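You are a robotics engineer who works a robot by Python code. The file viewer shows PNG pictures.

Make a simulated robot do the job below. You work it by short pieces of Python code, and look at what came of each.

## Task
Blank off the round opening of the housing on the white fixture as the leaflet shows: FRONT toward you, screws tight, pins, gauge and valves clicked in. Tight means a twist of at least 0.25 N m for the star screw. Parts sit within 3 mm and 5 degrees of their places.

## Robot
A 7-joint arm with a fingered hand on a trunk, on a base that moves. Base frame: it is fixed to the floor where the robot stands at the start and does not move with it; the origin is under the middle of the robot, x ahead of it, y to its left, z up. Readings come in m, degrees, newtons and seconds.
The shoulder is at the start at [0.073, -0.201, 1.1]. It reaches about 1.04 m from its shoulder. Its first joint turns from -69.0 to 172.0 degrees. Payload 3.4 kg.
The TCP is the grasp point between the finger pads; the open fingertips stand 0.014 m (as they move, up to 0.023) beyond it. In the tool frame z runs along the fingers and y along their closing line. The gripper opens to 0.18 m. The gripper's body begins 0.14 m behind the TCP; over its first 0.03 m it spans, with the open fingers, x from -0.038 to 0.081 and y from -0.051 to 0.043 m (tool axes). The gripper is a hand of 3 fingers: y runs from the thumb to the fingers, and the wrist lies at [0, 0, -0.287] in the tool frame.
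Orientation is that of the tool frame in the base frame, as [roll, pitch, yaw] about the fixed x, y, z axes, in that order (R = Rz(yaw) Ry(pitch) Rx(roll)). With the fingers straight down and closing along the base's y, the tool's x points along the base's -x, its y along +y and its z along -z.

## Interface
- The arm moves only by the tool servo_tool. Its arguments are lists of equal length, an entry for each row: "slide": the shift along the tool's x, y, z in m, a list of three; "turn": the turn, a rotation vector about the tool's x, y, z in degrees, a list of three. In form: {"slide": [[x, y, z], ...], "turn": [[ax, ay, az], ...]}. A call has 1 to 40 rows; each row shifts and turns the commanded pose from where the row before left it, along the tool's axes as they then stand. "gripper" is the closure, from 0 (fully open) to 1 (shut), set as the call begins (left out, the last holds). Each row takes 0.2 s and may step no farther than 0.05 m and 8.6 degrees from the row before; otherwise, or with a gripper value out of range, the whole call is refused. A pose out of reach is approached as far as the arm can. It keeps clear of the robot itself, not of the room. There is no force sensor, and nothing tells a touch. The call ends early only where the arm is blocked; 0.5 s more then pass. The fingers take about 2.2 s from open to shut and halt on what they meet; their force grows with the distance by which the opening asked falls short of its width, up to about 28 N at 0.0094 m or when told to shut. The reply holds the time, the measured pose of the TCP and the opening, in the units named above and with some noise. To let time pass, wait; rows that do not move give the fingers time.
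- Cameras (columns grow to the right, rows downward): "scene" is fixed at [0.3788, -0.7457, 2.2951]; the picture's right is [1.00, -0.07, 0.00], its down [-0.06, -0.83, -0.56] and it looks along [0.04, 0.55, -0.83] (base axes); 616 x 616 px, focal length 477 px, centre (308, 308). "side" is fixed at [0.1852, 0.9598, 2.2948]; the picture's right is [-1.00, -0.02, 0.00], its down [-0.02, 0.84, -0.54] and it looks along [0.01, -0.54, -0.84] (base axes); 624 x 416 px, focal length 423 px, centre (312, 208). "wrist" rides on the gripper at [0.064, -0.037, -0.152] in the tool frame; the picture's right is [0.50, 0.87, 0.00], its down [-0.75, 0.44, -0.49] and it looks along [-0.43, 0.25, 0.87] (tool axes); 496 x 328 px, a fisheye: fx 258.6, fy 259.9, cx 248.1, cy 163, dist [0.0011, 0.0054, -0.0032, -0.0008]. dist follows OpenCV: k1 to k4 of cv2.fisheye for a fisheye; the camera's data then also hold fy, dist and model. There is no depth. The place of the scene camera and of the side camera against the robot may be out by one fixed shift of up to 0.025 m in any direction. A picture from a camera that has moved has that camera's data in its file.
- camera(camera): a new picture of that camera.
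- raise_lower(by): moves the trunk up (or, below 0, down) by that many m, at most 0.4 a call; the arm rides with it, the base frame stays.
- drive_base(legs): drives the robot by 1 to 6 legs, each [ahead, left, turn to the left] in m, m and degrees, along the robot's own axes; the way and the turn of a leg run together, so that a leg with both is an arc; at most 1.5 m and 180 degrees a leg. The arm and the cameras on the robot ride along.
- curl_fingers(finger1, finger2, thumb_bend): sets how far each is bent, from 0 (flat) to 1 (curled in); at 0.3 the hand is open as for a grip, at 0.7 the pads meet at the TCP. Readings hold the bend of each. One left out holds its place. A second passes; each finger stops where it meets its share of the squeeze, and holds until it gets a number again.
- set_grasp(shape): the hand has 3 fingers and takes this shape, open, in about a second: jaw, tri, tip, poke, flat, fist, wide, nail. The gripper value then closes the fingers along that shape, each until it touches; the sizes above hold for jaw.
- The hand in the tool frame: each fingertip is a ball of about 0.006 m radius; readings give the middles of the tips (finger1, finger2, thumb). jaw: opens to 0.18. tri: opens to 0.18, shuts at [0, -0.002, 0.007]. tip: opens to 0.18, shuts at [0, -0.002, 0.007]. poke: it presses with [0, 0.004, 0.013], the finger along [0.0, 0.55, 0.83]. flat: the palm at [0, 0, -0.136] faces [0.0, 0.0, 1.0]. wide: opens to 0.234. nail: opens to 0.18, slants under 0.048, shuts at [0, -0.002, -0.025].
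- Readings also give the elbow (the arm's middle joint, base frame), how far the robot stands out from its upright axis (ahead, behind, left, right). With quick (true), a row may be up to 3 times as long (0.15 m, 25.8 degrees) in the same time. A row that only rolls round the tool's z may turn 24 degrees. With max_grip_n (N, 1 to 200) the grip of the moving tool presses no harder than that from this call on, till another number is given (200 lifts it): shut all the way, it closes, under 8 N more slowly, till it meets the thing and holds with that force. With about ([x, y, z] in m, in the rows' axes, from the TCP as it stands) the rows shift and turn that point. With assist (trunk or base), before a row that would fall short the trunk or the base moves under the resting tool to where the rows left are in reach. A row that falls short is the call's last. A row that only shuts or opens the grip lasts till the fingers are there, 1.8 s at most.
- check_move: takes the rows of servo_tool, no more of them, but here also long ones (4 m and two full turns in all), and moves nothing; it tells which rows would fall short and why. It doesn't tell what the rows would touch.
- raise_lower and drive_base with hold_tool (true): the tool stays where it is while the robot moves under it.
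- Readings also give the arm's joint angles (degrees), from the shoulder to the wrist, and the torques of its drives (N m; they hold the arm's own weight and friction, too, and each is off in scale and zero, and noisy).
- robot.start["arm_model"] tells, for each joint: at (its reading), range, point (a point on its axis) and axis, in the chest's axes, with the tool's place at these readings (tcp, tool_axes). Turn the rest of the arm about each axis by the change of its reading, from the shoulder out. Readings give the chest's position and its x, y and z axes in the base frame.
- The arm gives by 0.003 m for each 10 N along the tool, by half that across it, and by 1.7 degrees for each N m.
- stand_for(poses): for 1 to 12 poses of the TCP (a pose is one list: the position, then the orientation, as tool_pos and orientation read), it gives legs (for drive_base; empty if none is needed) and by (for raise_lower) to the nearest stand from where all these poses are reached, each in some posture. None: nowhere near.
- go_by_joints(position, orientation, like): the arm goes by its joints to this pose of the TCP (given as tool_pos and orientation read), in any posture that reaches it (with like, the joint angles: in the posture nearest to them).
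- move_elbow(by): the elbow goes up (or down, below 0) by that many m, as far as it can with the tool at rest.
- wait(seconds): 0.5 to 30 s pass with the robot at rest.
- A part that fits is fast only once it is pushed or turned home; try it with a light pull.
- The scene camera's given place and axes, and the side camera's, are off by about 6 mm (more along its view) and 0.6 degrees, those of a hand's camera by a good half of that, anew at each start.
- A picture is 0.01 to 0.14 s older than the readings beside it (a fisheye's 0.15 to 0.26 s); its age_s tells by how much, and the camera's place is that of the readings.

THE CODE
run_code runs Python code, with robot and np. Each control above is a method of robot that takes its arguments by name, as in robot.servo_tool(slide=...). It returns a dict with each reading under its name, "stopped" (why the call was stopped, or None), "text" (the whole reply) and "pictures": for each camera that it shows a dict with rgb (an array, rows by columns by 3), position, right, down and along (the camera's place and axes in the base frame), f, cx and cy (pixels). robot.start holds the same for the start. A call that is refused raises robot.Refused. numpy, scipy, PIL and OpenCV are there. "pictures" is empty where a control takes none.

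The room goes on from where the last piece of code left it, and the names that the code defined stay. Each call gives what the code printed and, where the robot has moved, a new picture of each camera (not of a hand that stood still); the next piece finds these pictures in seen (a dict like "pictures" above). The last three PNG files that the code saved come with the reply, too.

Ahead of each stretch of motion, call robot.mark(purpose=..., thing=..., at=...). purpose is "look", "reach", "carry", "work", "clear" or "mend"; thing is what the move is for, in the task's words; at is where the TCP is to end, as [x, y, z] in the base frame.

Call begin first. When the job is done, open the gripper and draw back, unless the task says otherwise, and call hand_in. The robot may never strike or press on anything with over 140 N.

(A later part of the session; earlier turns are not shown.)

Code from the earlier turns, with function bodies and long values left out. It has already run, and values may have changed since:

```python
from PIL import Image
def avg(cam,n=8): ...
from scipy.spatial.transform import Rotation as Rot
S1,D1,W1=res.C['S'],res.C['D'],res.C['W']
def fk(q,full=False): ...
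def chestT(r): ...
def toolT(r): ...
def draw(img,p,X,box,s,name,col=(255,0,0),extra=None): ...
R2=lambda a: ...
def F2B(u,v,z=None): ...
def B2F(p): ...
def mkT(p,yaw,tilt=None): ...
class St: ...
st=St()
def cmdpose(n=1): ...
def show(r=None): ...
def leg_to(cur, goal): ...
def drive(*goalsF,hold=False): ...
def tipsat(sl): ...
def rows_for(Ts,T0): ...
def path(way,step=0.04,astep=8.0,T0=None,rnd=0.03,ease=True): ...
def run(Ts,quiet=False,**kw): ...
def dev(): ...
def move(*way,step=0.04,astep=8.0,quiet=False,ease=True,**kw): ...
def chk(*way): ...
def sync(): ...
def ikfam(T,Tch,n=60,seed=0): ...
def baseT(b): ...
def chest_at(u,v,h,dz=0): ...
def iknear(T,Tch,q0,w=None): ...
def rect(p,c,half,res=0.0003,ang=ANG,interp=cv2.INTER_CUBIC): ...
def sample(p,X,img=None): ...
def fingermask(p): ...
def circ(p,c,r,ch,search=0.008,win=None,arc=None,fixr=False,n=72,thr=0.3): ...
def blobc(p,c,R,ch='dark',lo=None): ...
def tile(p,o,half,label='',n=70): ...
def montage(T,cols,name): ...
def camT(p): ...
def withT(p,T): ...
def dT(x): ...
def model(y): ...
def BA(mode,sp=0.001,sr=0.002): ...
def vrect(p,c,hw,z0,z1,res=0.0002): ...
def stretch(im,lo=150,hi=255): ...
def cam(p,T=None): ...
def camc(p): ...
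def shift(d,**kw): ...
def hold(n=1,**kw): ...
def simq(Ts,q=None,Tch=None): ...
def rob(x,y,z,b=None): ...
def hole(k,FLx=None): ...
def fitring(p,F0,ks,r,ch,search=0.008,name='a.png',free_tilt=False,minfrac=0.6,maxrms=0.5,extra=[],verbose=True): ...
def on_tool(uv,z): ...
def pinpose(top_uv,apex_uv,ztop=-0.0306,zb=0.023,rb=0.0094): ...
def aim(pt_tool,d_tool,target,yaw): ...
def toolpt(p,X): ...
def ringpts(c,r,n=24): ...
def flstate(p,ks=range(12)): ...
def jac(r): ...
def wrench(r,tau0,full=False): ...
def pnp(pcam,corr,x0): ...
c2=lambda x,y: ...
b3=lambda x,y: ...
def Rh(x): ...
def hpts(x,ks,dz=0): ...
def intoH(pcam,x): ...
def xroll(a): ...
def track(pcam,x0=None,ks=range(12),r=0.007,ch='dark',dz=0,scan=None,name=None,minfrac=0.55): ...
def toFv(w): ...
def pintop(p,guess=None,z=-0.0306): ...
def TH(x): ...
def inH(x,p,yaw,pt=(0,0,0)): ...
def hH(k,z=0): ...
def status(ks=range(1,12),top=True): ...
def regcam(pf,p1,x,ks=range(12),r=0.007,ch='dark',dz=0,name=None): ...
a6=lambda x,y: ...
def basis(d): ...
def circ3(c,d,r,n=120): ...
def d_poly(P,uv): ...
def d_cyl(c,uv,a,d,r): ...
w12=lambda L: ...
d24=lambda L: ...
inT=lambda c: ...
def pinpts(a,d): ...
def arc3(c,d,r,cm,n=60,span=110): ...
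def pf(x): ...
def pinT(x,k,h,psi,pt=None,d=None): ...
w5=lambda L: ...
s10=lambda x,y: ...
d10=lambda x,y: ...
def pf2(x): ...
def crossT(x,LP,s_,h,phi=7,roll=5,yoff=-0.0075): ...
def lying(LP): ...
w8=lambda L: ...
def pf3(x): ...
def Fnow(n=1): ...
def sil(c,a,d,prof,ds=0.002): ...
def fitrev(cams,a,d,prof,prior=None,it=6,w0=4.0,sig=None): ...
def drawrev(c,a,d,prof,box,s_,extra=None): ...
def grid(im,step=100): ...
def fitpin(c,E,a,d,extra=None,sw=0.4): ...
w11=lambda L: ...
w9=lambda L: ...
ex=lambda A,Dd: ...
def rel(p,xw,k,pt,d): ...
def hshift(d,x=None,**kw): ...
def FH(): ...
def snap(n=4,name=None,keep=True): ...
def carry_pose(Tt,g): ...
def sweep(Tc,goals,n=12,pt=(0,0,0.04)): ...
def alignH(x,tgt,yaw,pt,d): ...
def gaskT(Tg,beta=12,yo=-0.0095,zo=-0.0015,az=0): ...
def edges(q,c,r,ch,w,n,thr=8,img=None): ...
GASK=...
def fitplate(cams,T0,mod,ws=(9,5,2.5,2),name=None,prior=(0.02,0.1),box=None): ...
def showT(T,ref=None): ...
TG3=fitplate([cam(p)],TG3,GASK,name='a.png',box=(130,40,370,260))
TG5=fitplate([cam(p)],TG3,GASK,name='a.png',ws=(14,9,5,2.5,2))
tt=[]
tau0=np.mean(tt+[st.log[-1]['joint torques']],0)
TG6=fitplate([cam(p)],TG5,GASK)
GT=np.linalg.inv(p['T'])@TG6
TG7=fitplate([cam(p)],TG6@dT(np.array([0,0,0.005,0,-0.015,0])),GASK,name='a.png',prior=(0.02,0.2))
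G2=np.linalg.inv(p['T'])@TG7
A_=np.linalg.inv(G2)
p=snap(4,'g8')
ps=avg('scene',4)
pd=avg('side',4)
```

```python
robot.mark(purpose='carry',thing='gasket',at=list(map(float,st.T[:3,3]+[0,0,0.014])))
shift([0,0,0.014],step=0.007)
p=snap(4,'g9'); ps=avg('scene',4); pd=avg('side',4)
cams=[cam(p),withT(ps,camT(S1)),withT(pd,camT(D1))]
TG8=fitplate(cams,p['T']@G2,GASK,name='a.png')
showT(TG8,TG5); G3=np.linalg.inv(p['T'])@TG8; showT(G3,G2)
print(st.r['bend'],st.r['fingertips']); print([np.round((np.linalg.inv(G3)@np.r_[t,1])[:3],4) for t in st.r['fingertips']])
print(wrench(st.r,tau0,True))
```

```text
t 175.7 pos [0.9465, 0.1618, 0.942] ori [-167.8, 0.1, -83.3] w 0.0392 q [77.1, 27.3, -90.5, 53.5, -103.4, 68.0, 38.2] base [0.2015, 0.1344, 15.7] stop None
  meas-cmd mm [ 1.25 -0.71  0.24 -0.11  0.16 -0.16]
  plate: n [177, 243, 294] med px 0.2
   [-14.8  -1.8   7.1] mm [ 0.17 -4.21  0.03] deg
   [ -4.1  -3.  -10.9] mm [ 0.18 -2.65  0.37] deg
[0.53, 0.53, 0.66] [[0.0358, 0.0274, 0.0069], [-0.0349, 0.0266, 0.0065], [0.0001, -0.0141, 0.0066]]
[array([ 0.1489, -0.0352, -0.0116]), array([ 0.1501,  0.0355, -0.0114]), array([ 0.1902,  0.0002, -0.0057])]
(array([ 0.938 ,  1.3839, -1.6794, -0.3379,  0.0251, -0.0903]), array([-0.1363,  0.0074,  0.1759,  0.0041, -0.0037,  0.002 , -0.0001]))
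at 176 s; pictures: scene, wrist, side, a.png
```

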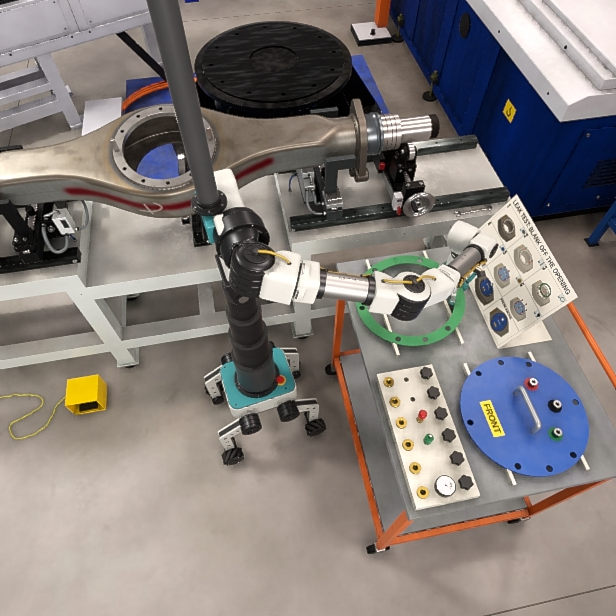

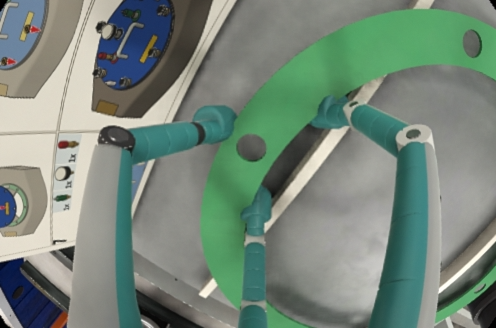

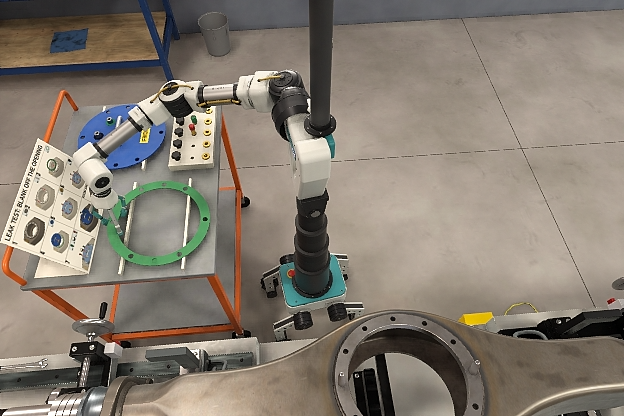

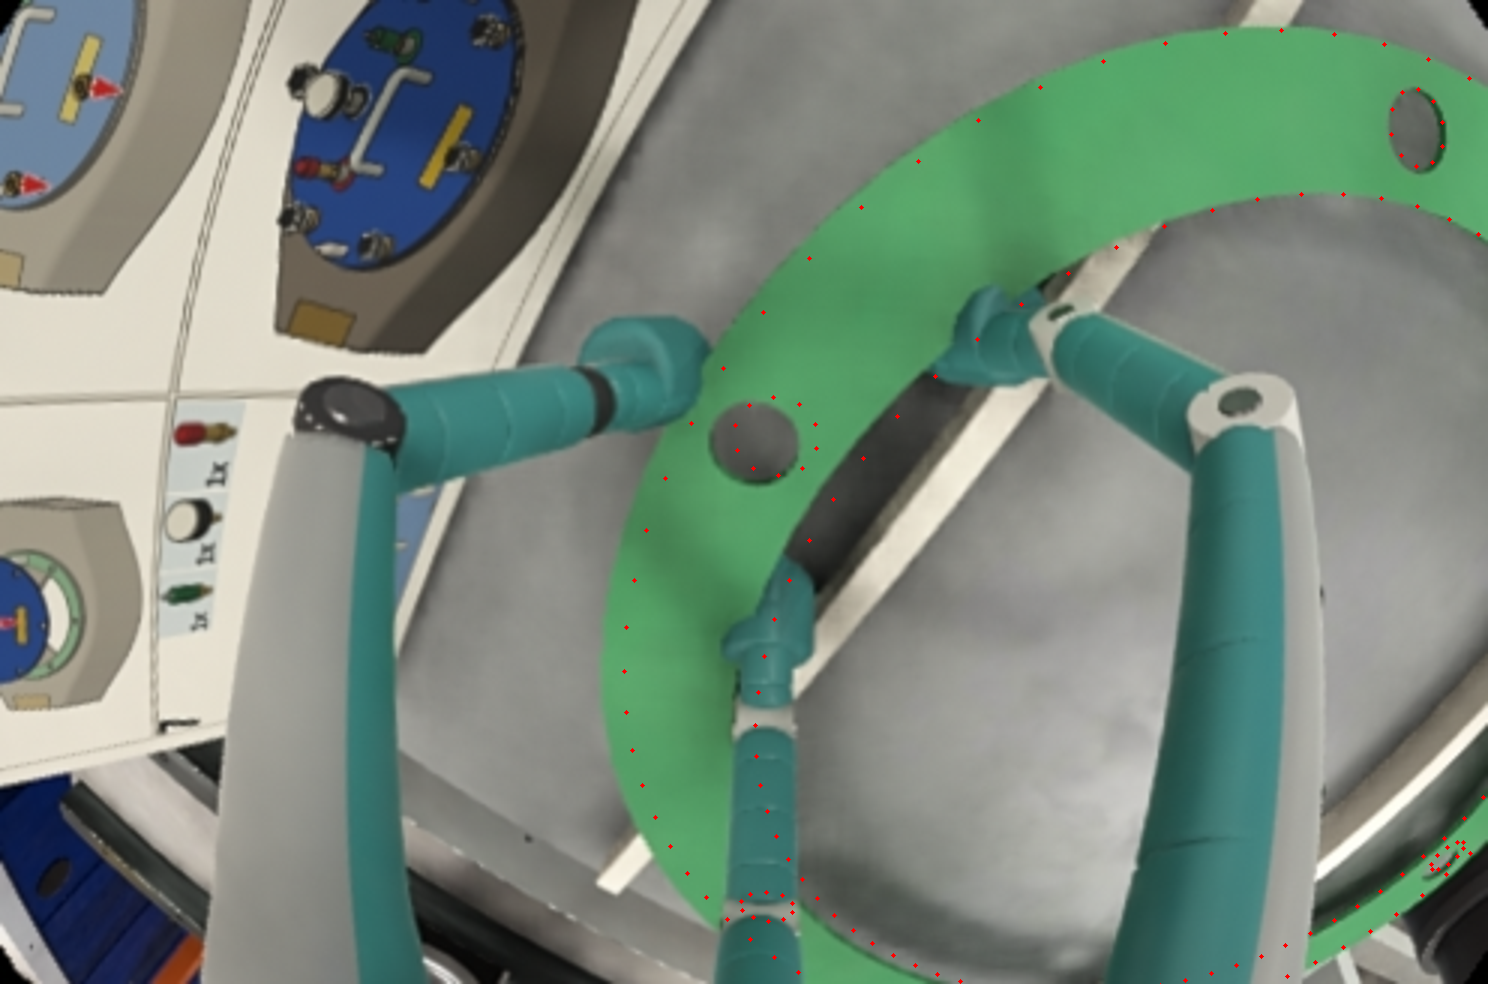

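```python
g0=p['T']@G2@dT([0.16,0,0,0,0,0])@dT([0,0,0,0,np.radians(-3),0])@dT([-0.16,0,0,0,0,0])
TG8=fitplate(cams,g0,GASK,ws=(12,9,5,2.5,2),name='a.png')
showT(TG8,TG5); G3=np.linalg.inv(p['T'])@TG8; showT(G3,G2)
print([np.round((np.linalg.inv(G3)@np.r_[t,1])[:3],4) for t in st.r['fingertips']])
p0=st.views[-2]
A=np.hstack([np.asarray(Image.fromarray(q['rgb'][85:250,180:360]).resize((720,660),Image.BICUBIC)) for q in (p0,p)])
Image.fromarray(A).save('b.png')
```

```text
plate: n [177, 243, 294] med px 0.21
   [-14.8  -1.8   7.1] mm [ 0.17 -4.21  0.03] deg
   [ -4.2  -3.  -10.9] mm [ 0.18 -2.64  0.37] deg
[array([ 0.1489, -0.0352, -0.0115]), array([ 0.1501,  0.0355, -0.0114]), array([ 0.1902,  0.0002, -0.0057])]
at 176 s; pictures: a.png, b.png
```

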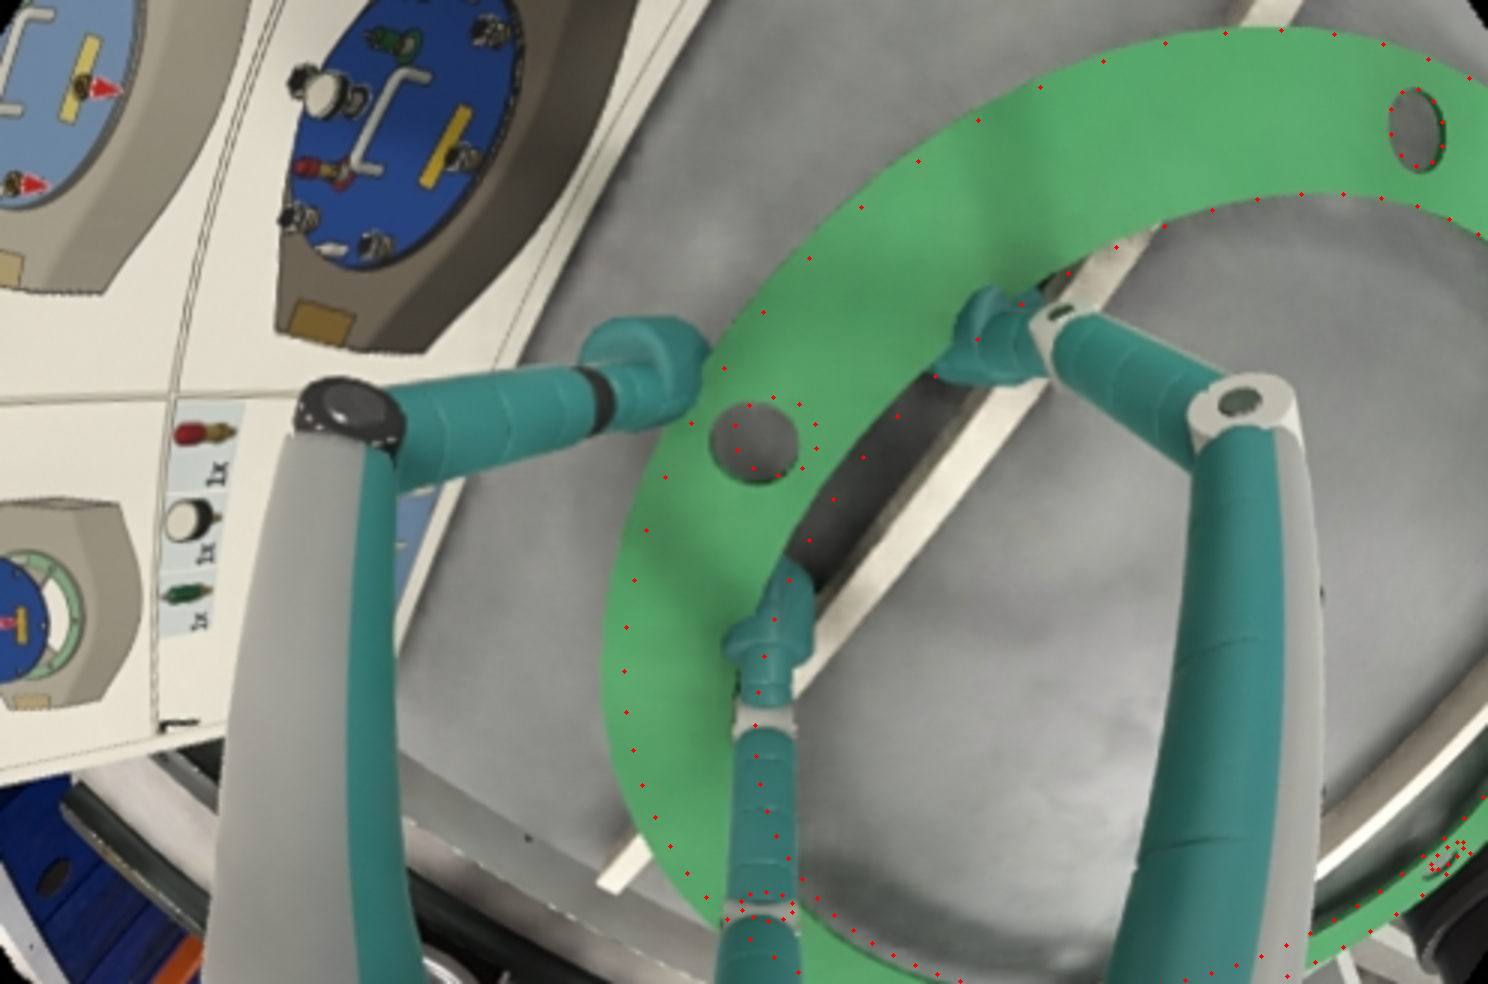

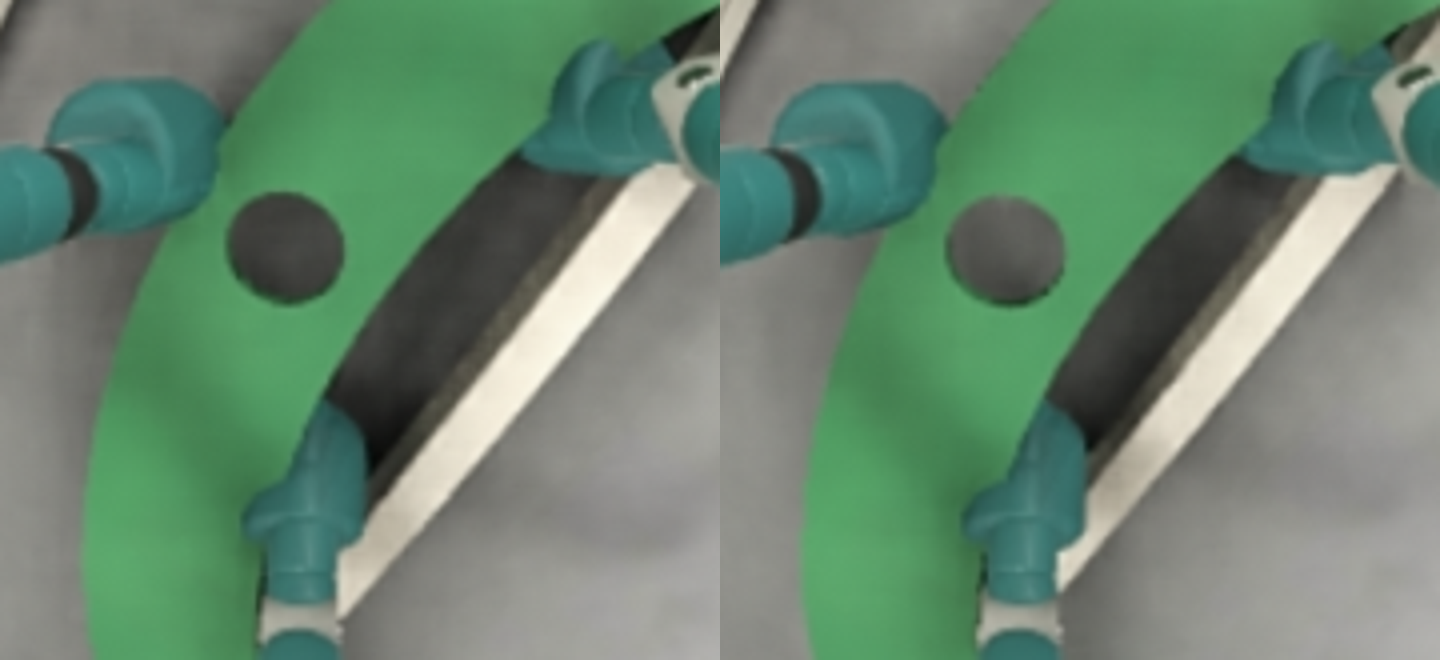

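```python
TW=fitplate(cams[:1],g0,GASK,ws=(12,9,5,2.5,2),name='a.png')
showT(TW,TG5); G3=np.linalg.inv(p['T'])@TW; showT(G3,G2)
print([np.round((np.linalg.inv(G3)@np.r_[t,1])[:3],4) for t in st.r['fingertips']])
TFx=fitplate(cams[1:],g0,GASK,ws=(9,5,2.5,2))
showT(TFx,TG5)
P=np.vstack([circ3(np.array(cc,float),np.array([0,0,1.]),r,max(n//4,8)) for cc,r,sg,n in GASK['circles']])
for c,nm,box in ((cams[1],'b.png',(340,240,480,360)),(cams[2],'c.png',(90,165,230,280))):
    im=draw(c['rgb'],c,P@TW[:3,:3].T+TW[:3,3],box,8,nm)
```

```text
plate: n [264] med px 0.28
   [-10.8   1.4  10.4] mm [ 0.   -4.51 -0.42] deg
   [-0.   0.2 -7.7] mm [ 0.01 -2.95 -0.07] deg
[array([ 0.1448, -0.0373, -0.0155]), array([ 0.1455,  0.0334, -0.0151]), array([ 0.1859, -0.0015, -0.0097])]
  plate: n [247, 298] med px 0.12
   [-16.3  -2.5   6.6] mm [-0.32 -5.17 -0.28] deg
at 176 s; pictures: a.png, b.png, c.png
```

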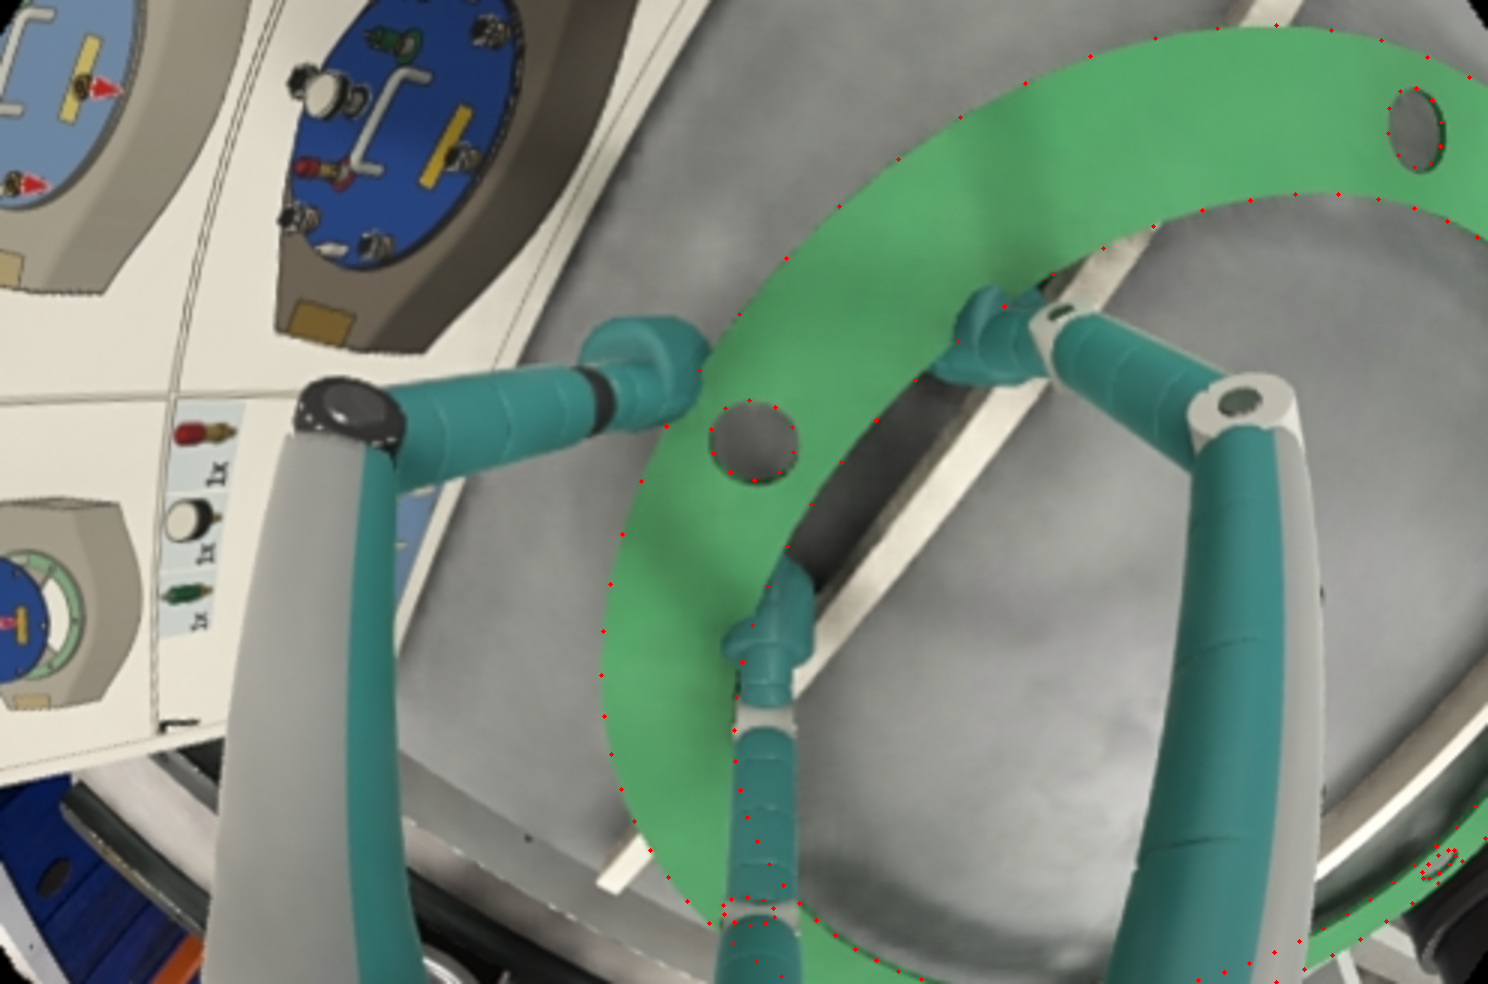

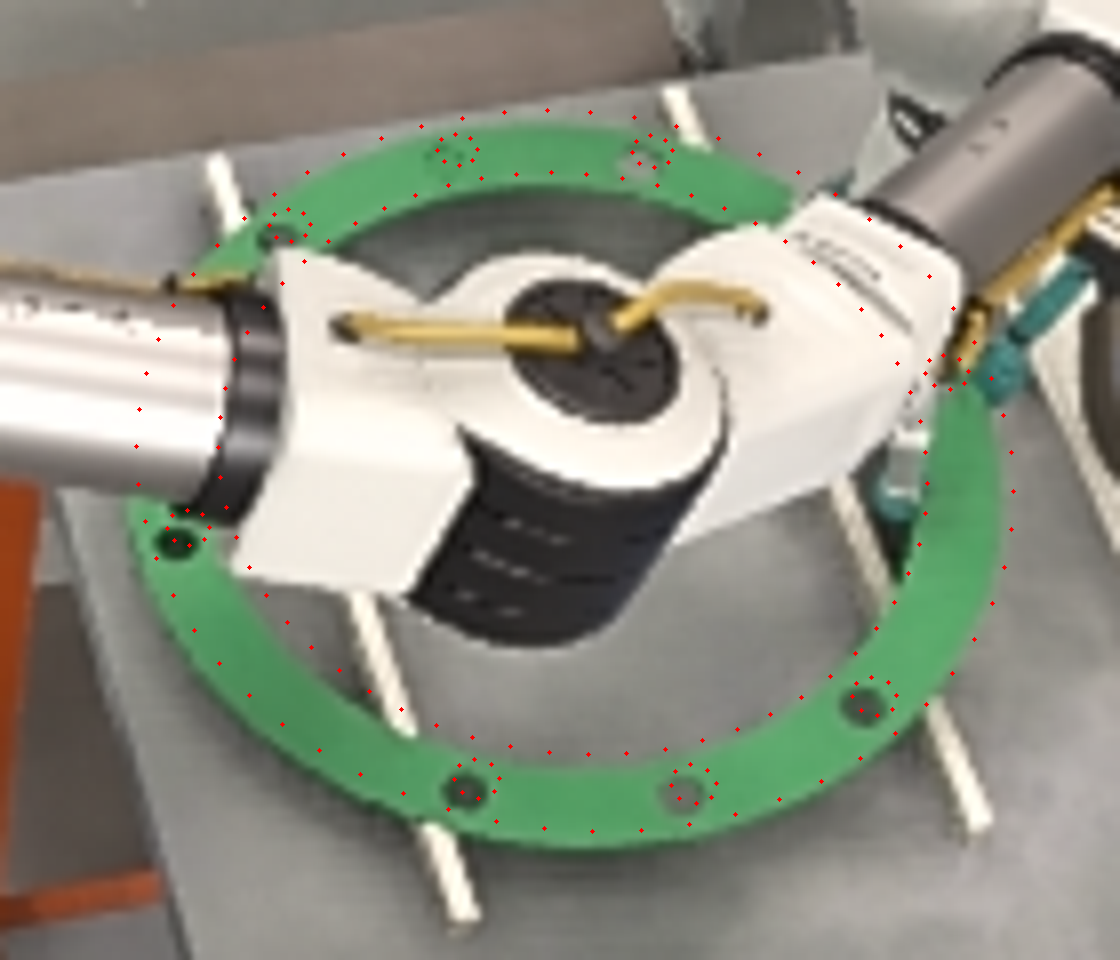

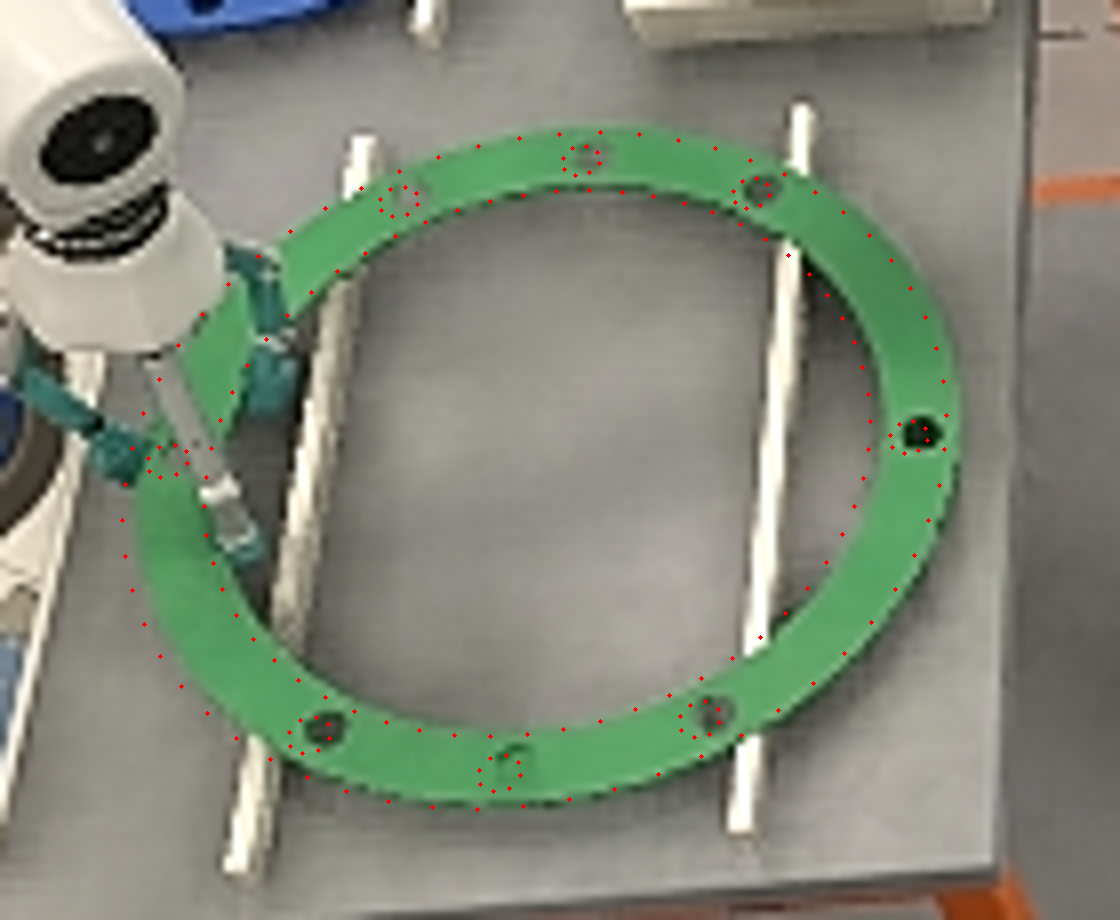

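```python
robot.mark(purpose='carry',thing='gasket',at=list(map(float,st.T[:3,3])))
r=robot.curl_fingers(thumb_bend=0.71); st.r=r; print(r['bend'],r['fingertips'],r['grip_width'],r['stopped'])
def gfit(G,name='a.png',n=4,ws=(12,9,5,2.5,2),lab='g'):
    p=snap(n,lab); T=fitplate([cam(p)],p['T']@G,GASK,ws=ws,name=name); Gn=np.linalg.inv(p['T'])@T
    print('in hand vs before',end=''); showT(Gn,G); print('vs rest',end=''); showT(T,TG5)
    print([np.round((np.linalg.inv(Gn)@np.r_[t,1])[:3],4) for t in st.r['fingertips']],st.r['bend'])
    return Gn,T
G4,TG9=gfit(G3)
print(wrench(st.r,tau0,True)[0])
```

```text
[0.53, 0.53, 0.7] [[0.0358, 0.0274, 0.0069], [-0.0346, 0.0263, 0.0071], [0.0002, -0.0134, 0.0111]] 0.039 None
  plate: n [266] med px 0.29
in hand vs before   [ 1.  0. -1.] mm [ 0.03 -0.22 -0.04] deg
vs rest   [-9.7  1.4  9.5] mm [ 0.04 -4.73 -0.45] deg
[array([ 0.1438, -0.0372, -0.015 ]), array([ 0.1448,  0.0332, -0.0152]), array([ 0.1847, -0.0015, -0.0139])] [0.53, 0.53, 0.7]
[ 0.2028  0.7013 -0.7105 -0.2833  0.1803 -0.0242]
at 177 s; pictures: scene, wrist, side, a.png
```

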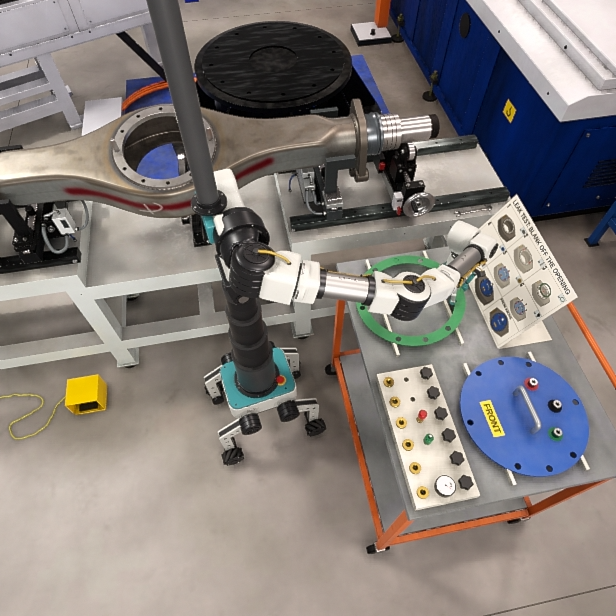

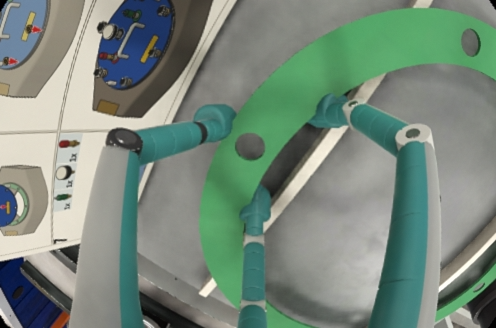

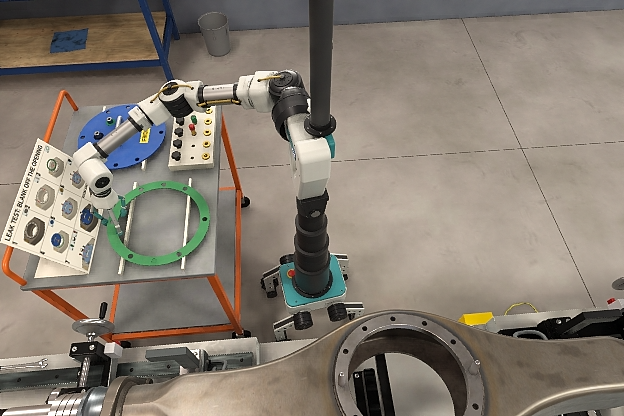

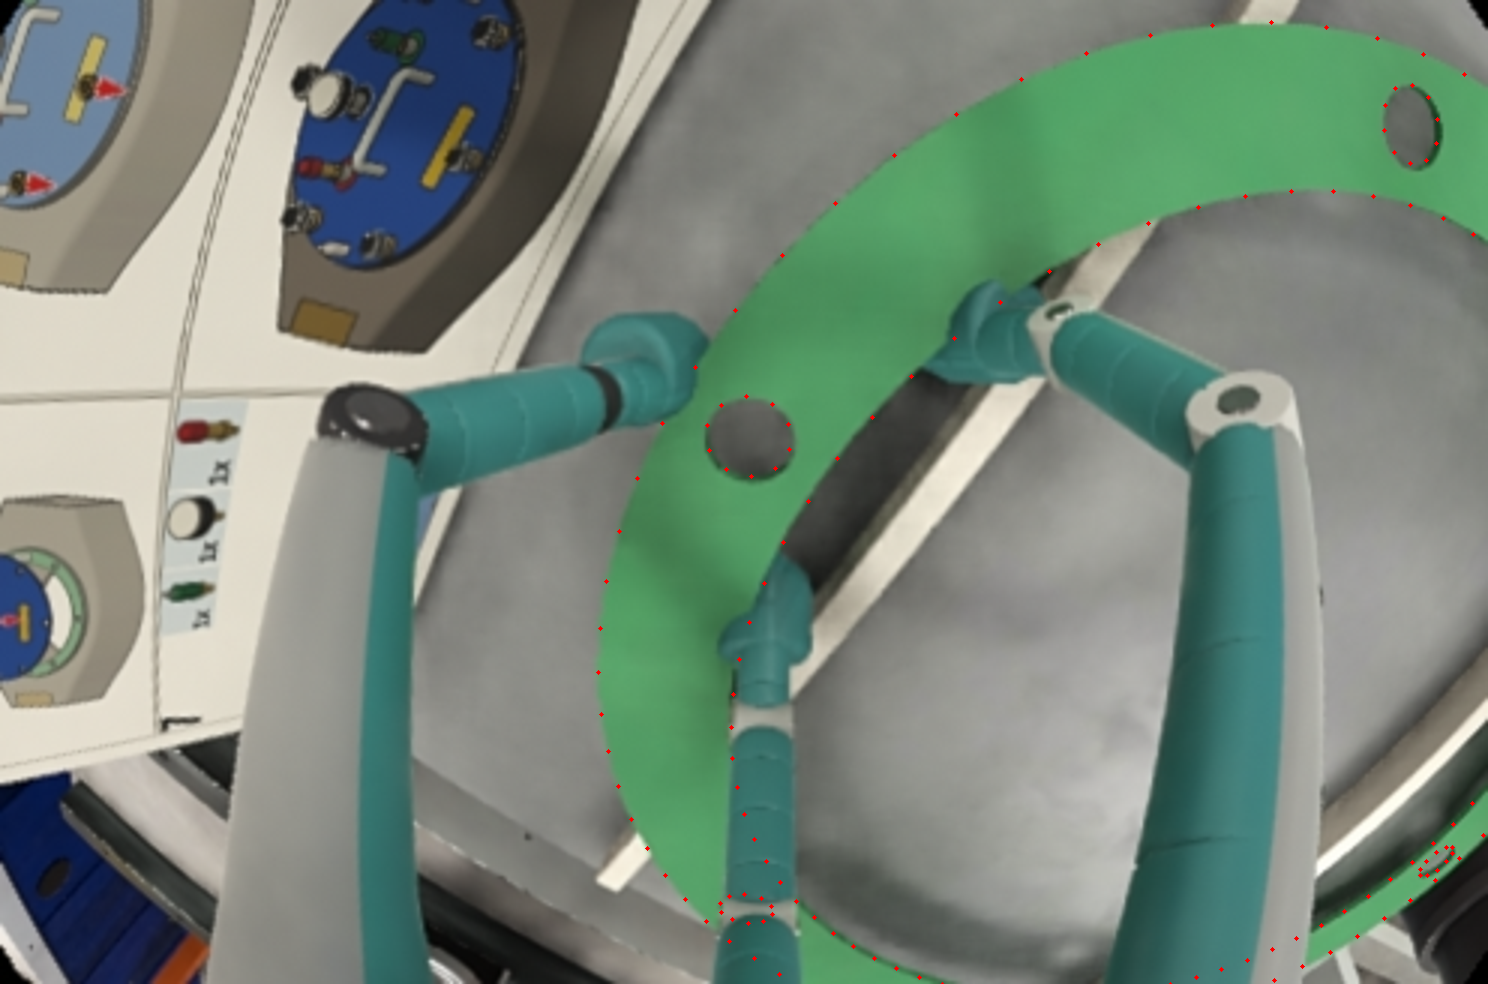

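```python
def about(T,Tf,pt,rv):
    "turn pose T about point pt (in frame Tf) by rotvec rv (deg, in frame Tf)"
    D=np.eye(4); D[:3,:3]=Rot.from_rotvec(rv,degrees=True).as_matrix(); D[:3,3]=np.array(pt)-D[:3,:3]@np.array(pt); return Tf@D@np.linalg.inv(Tf)@T
T1=about(st.T,TG9,[0.147,0,0],[0,-11,0]); T2=T1.copy(); T2[2,3]+=0.012
print(np.round(Rot.from_matrix(T1[:3,:3]).as_euler('xyz',degrees=True),1),T1[:3,3]); print(np.round(simq([T1,T2]),1))
robot.mark(purpose='carry',thing='gasket',at=list(map(float,T2[:3,3])))
move(T1,step=0.01,astep=3.0)
G5,TG10=gfit(np.linalg.inv(st.T)@TG9)
print(wrench(st.r,tau0,True)[0])
```

```text
[-156.6    0.1  -83.2] [0.9453 0.1625 0.9463]
[[  77.4   32.9  -92.5   68.8 -115.9   61.7   52.7    0.     0.6   -1.     1.3]
 [  78.3   33.3  -92.3   69.7 -115.4   62.7   52.6    0.     0.6   -1.     1.3]]
t 178.1 pos [0.9443, 0.1622, 0.9475] ori [-156.9, 0.1, -83.1] w 0.0378 q [78.9, 32.5, -95.1, 68.0, -113.6, 60.7, 52.3] base [0.2015, 0.1344, 15.7] stop None
  meas-cmd mm [-1.04 -0.3   1.24 -0.08  0.26  0.05]
  plate: n [186] med px 0.22
in hand vs before   [-0.2 -0.4 -1. ] mm [ 0.13 -2.    0.08] deg
vs rest   [-9.9  0.8  9.3] mm [ 0.11 -6.47 -0.31] deg
[array([ 0.1487, -0.0361, -0.0194]), array([ 0.1483,  0.0346, -0.0194]), array([ 0.1867, -0.0013, -0.012 ])] [0.54, 0.54, 0.7]
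[-1.3104  0.1717  0.4929 -0.2294 -0.0247 -0.1153]
at 178 s; pictures: scene, wrist, side, a.png
```

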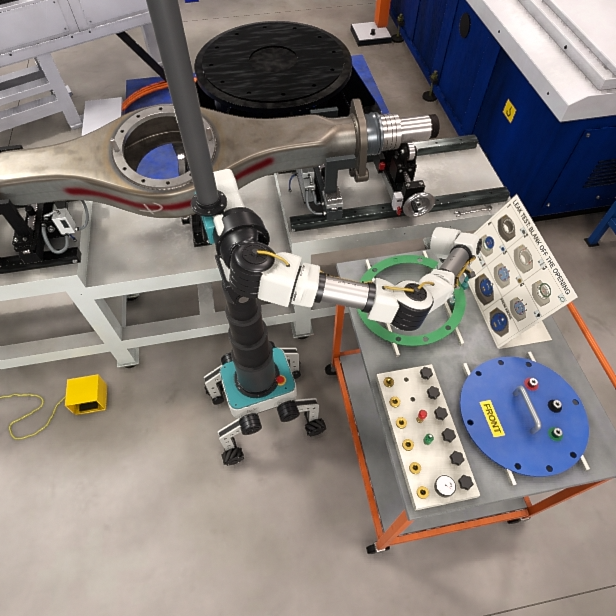

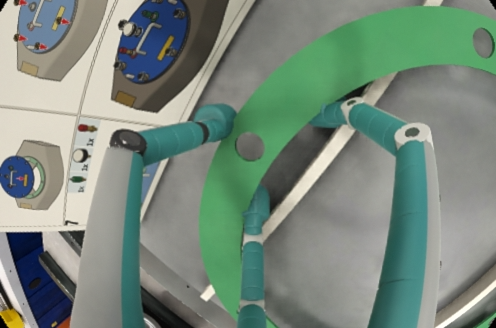

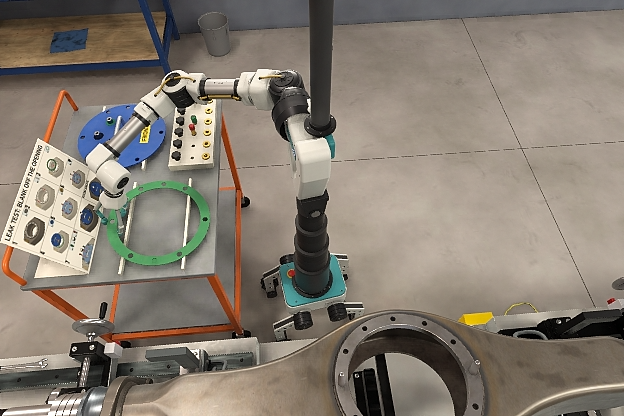

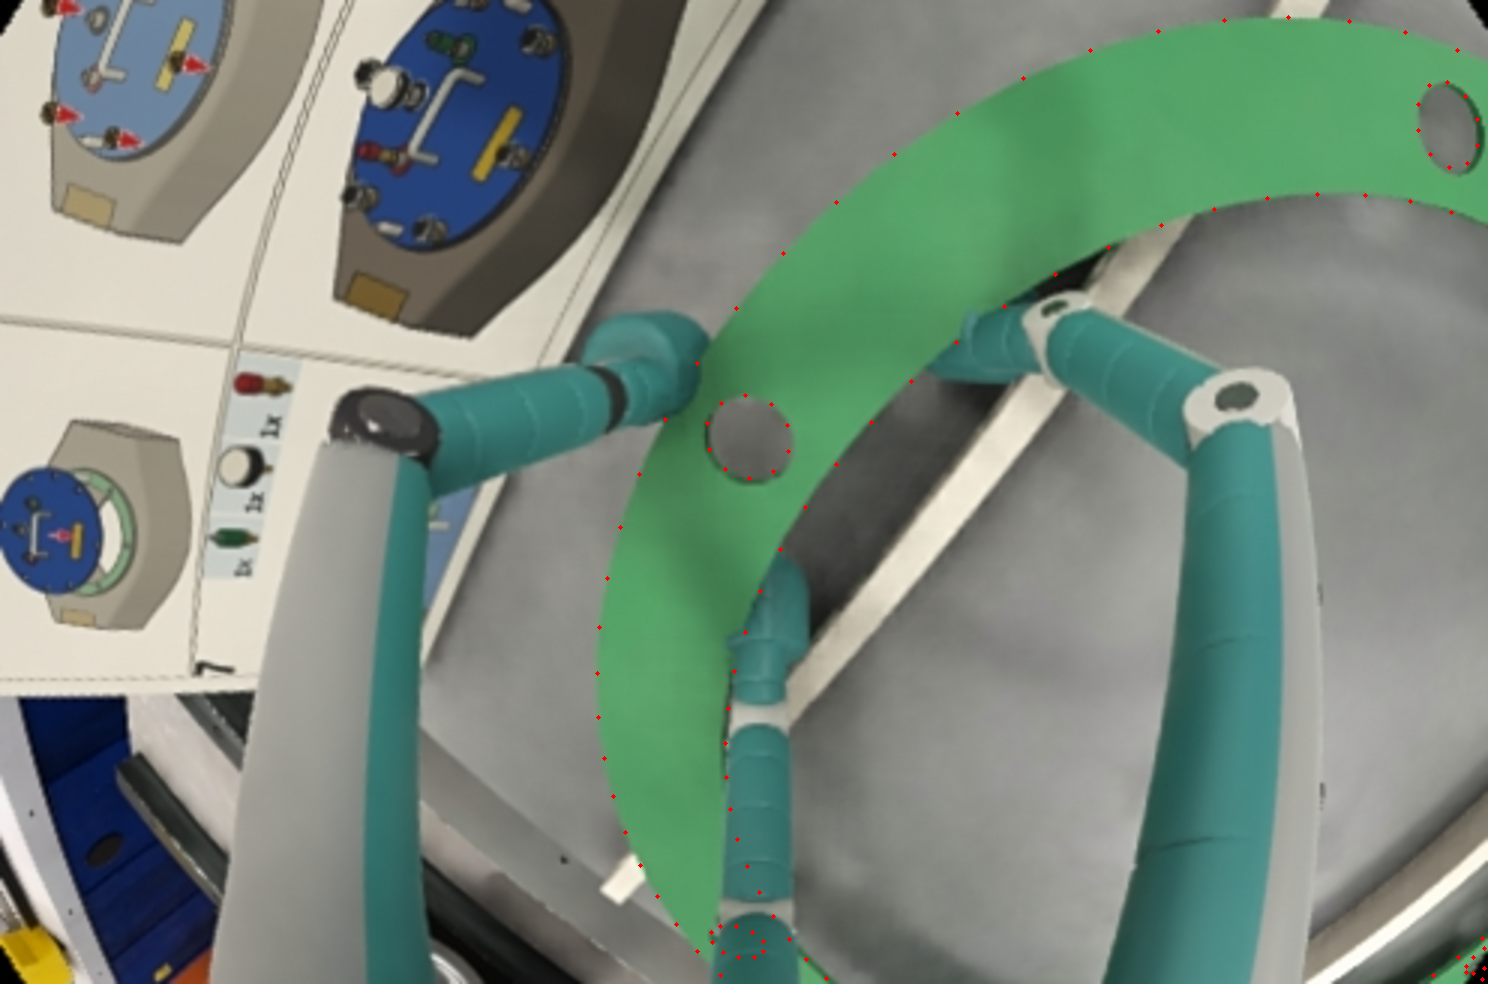

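```python
robot.mark(purpose='carry',thing='gasket',at=list(map(float,st.T[:3,3]+[0,0,0.016])))
shift([0,0,0.016],step=0.008)
G6,TG11=gfit(G5)
print(wrench(st.r,tau0,True)[0],st.r['fingertips'])
```

```text
t 179.6 pos [0.945, 0.1629, 0.9643] ori [-156.8, 0.1, -83.0] w 0.0377 q [80.1, 33.1, -94.7, 69.3, -113.1, 62.2, 52.3] base [0.2015, 0.1344, 15.7] stop None
  meas-cmd mm [-0.34  0.4   2.04 -0.06  0.16  0.15]
  plate: n [212] med px 0.26
in hand vs before   [ 0.1 -0.2 -8.4] mm [ 0.09 -3.11  0.13] deg
vs rest   [-8.8  0.4 16.6] mm [ 0.2  -9.68 -0.08] deg
[array([ 0.1477, -0.0362, -0.019 ]), array([ 0.1474,  0.0345, -0.0191]), array([ 0.1861, -0.0016, -0.0136])] [0.54, 0.54, 0.7]
[-1.6133  0.0958 -0.4141 -0.1242 -0.314  -0.1383] [[0.0348, 0.0252, 0.0075], [-0.0359, 0.0254, 0.0072], [0.0002, -0.0134, 0.0111]]
at 180 s; pictures: scene, wrist, side, a.png
```

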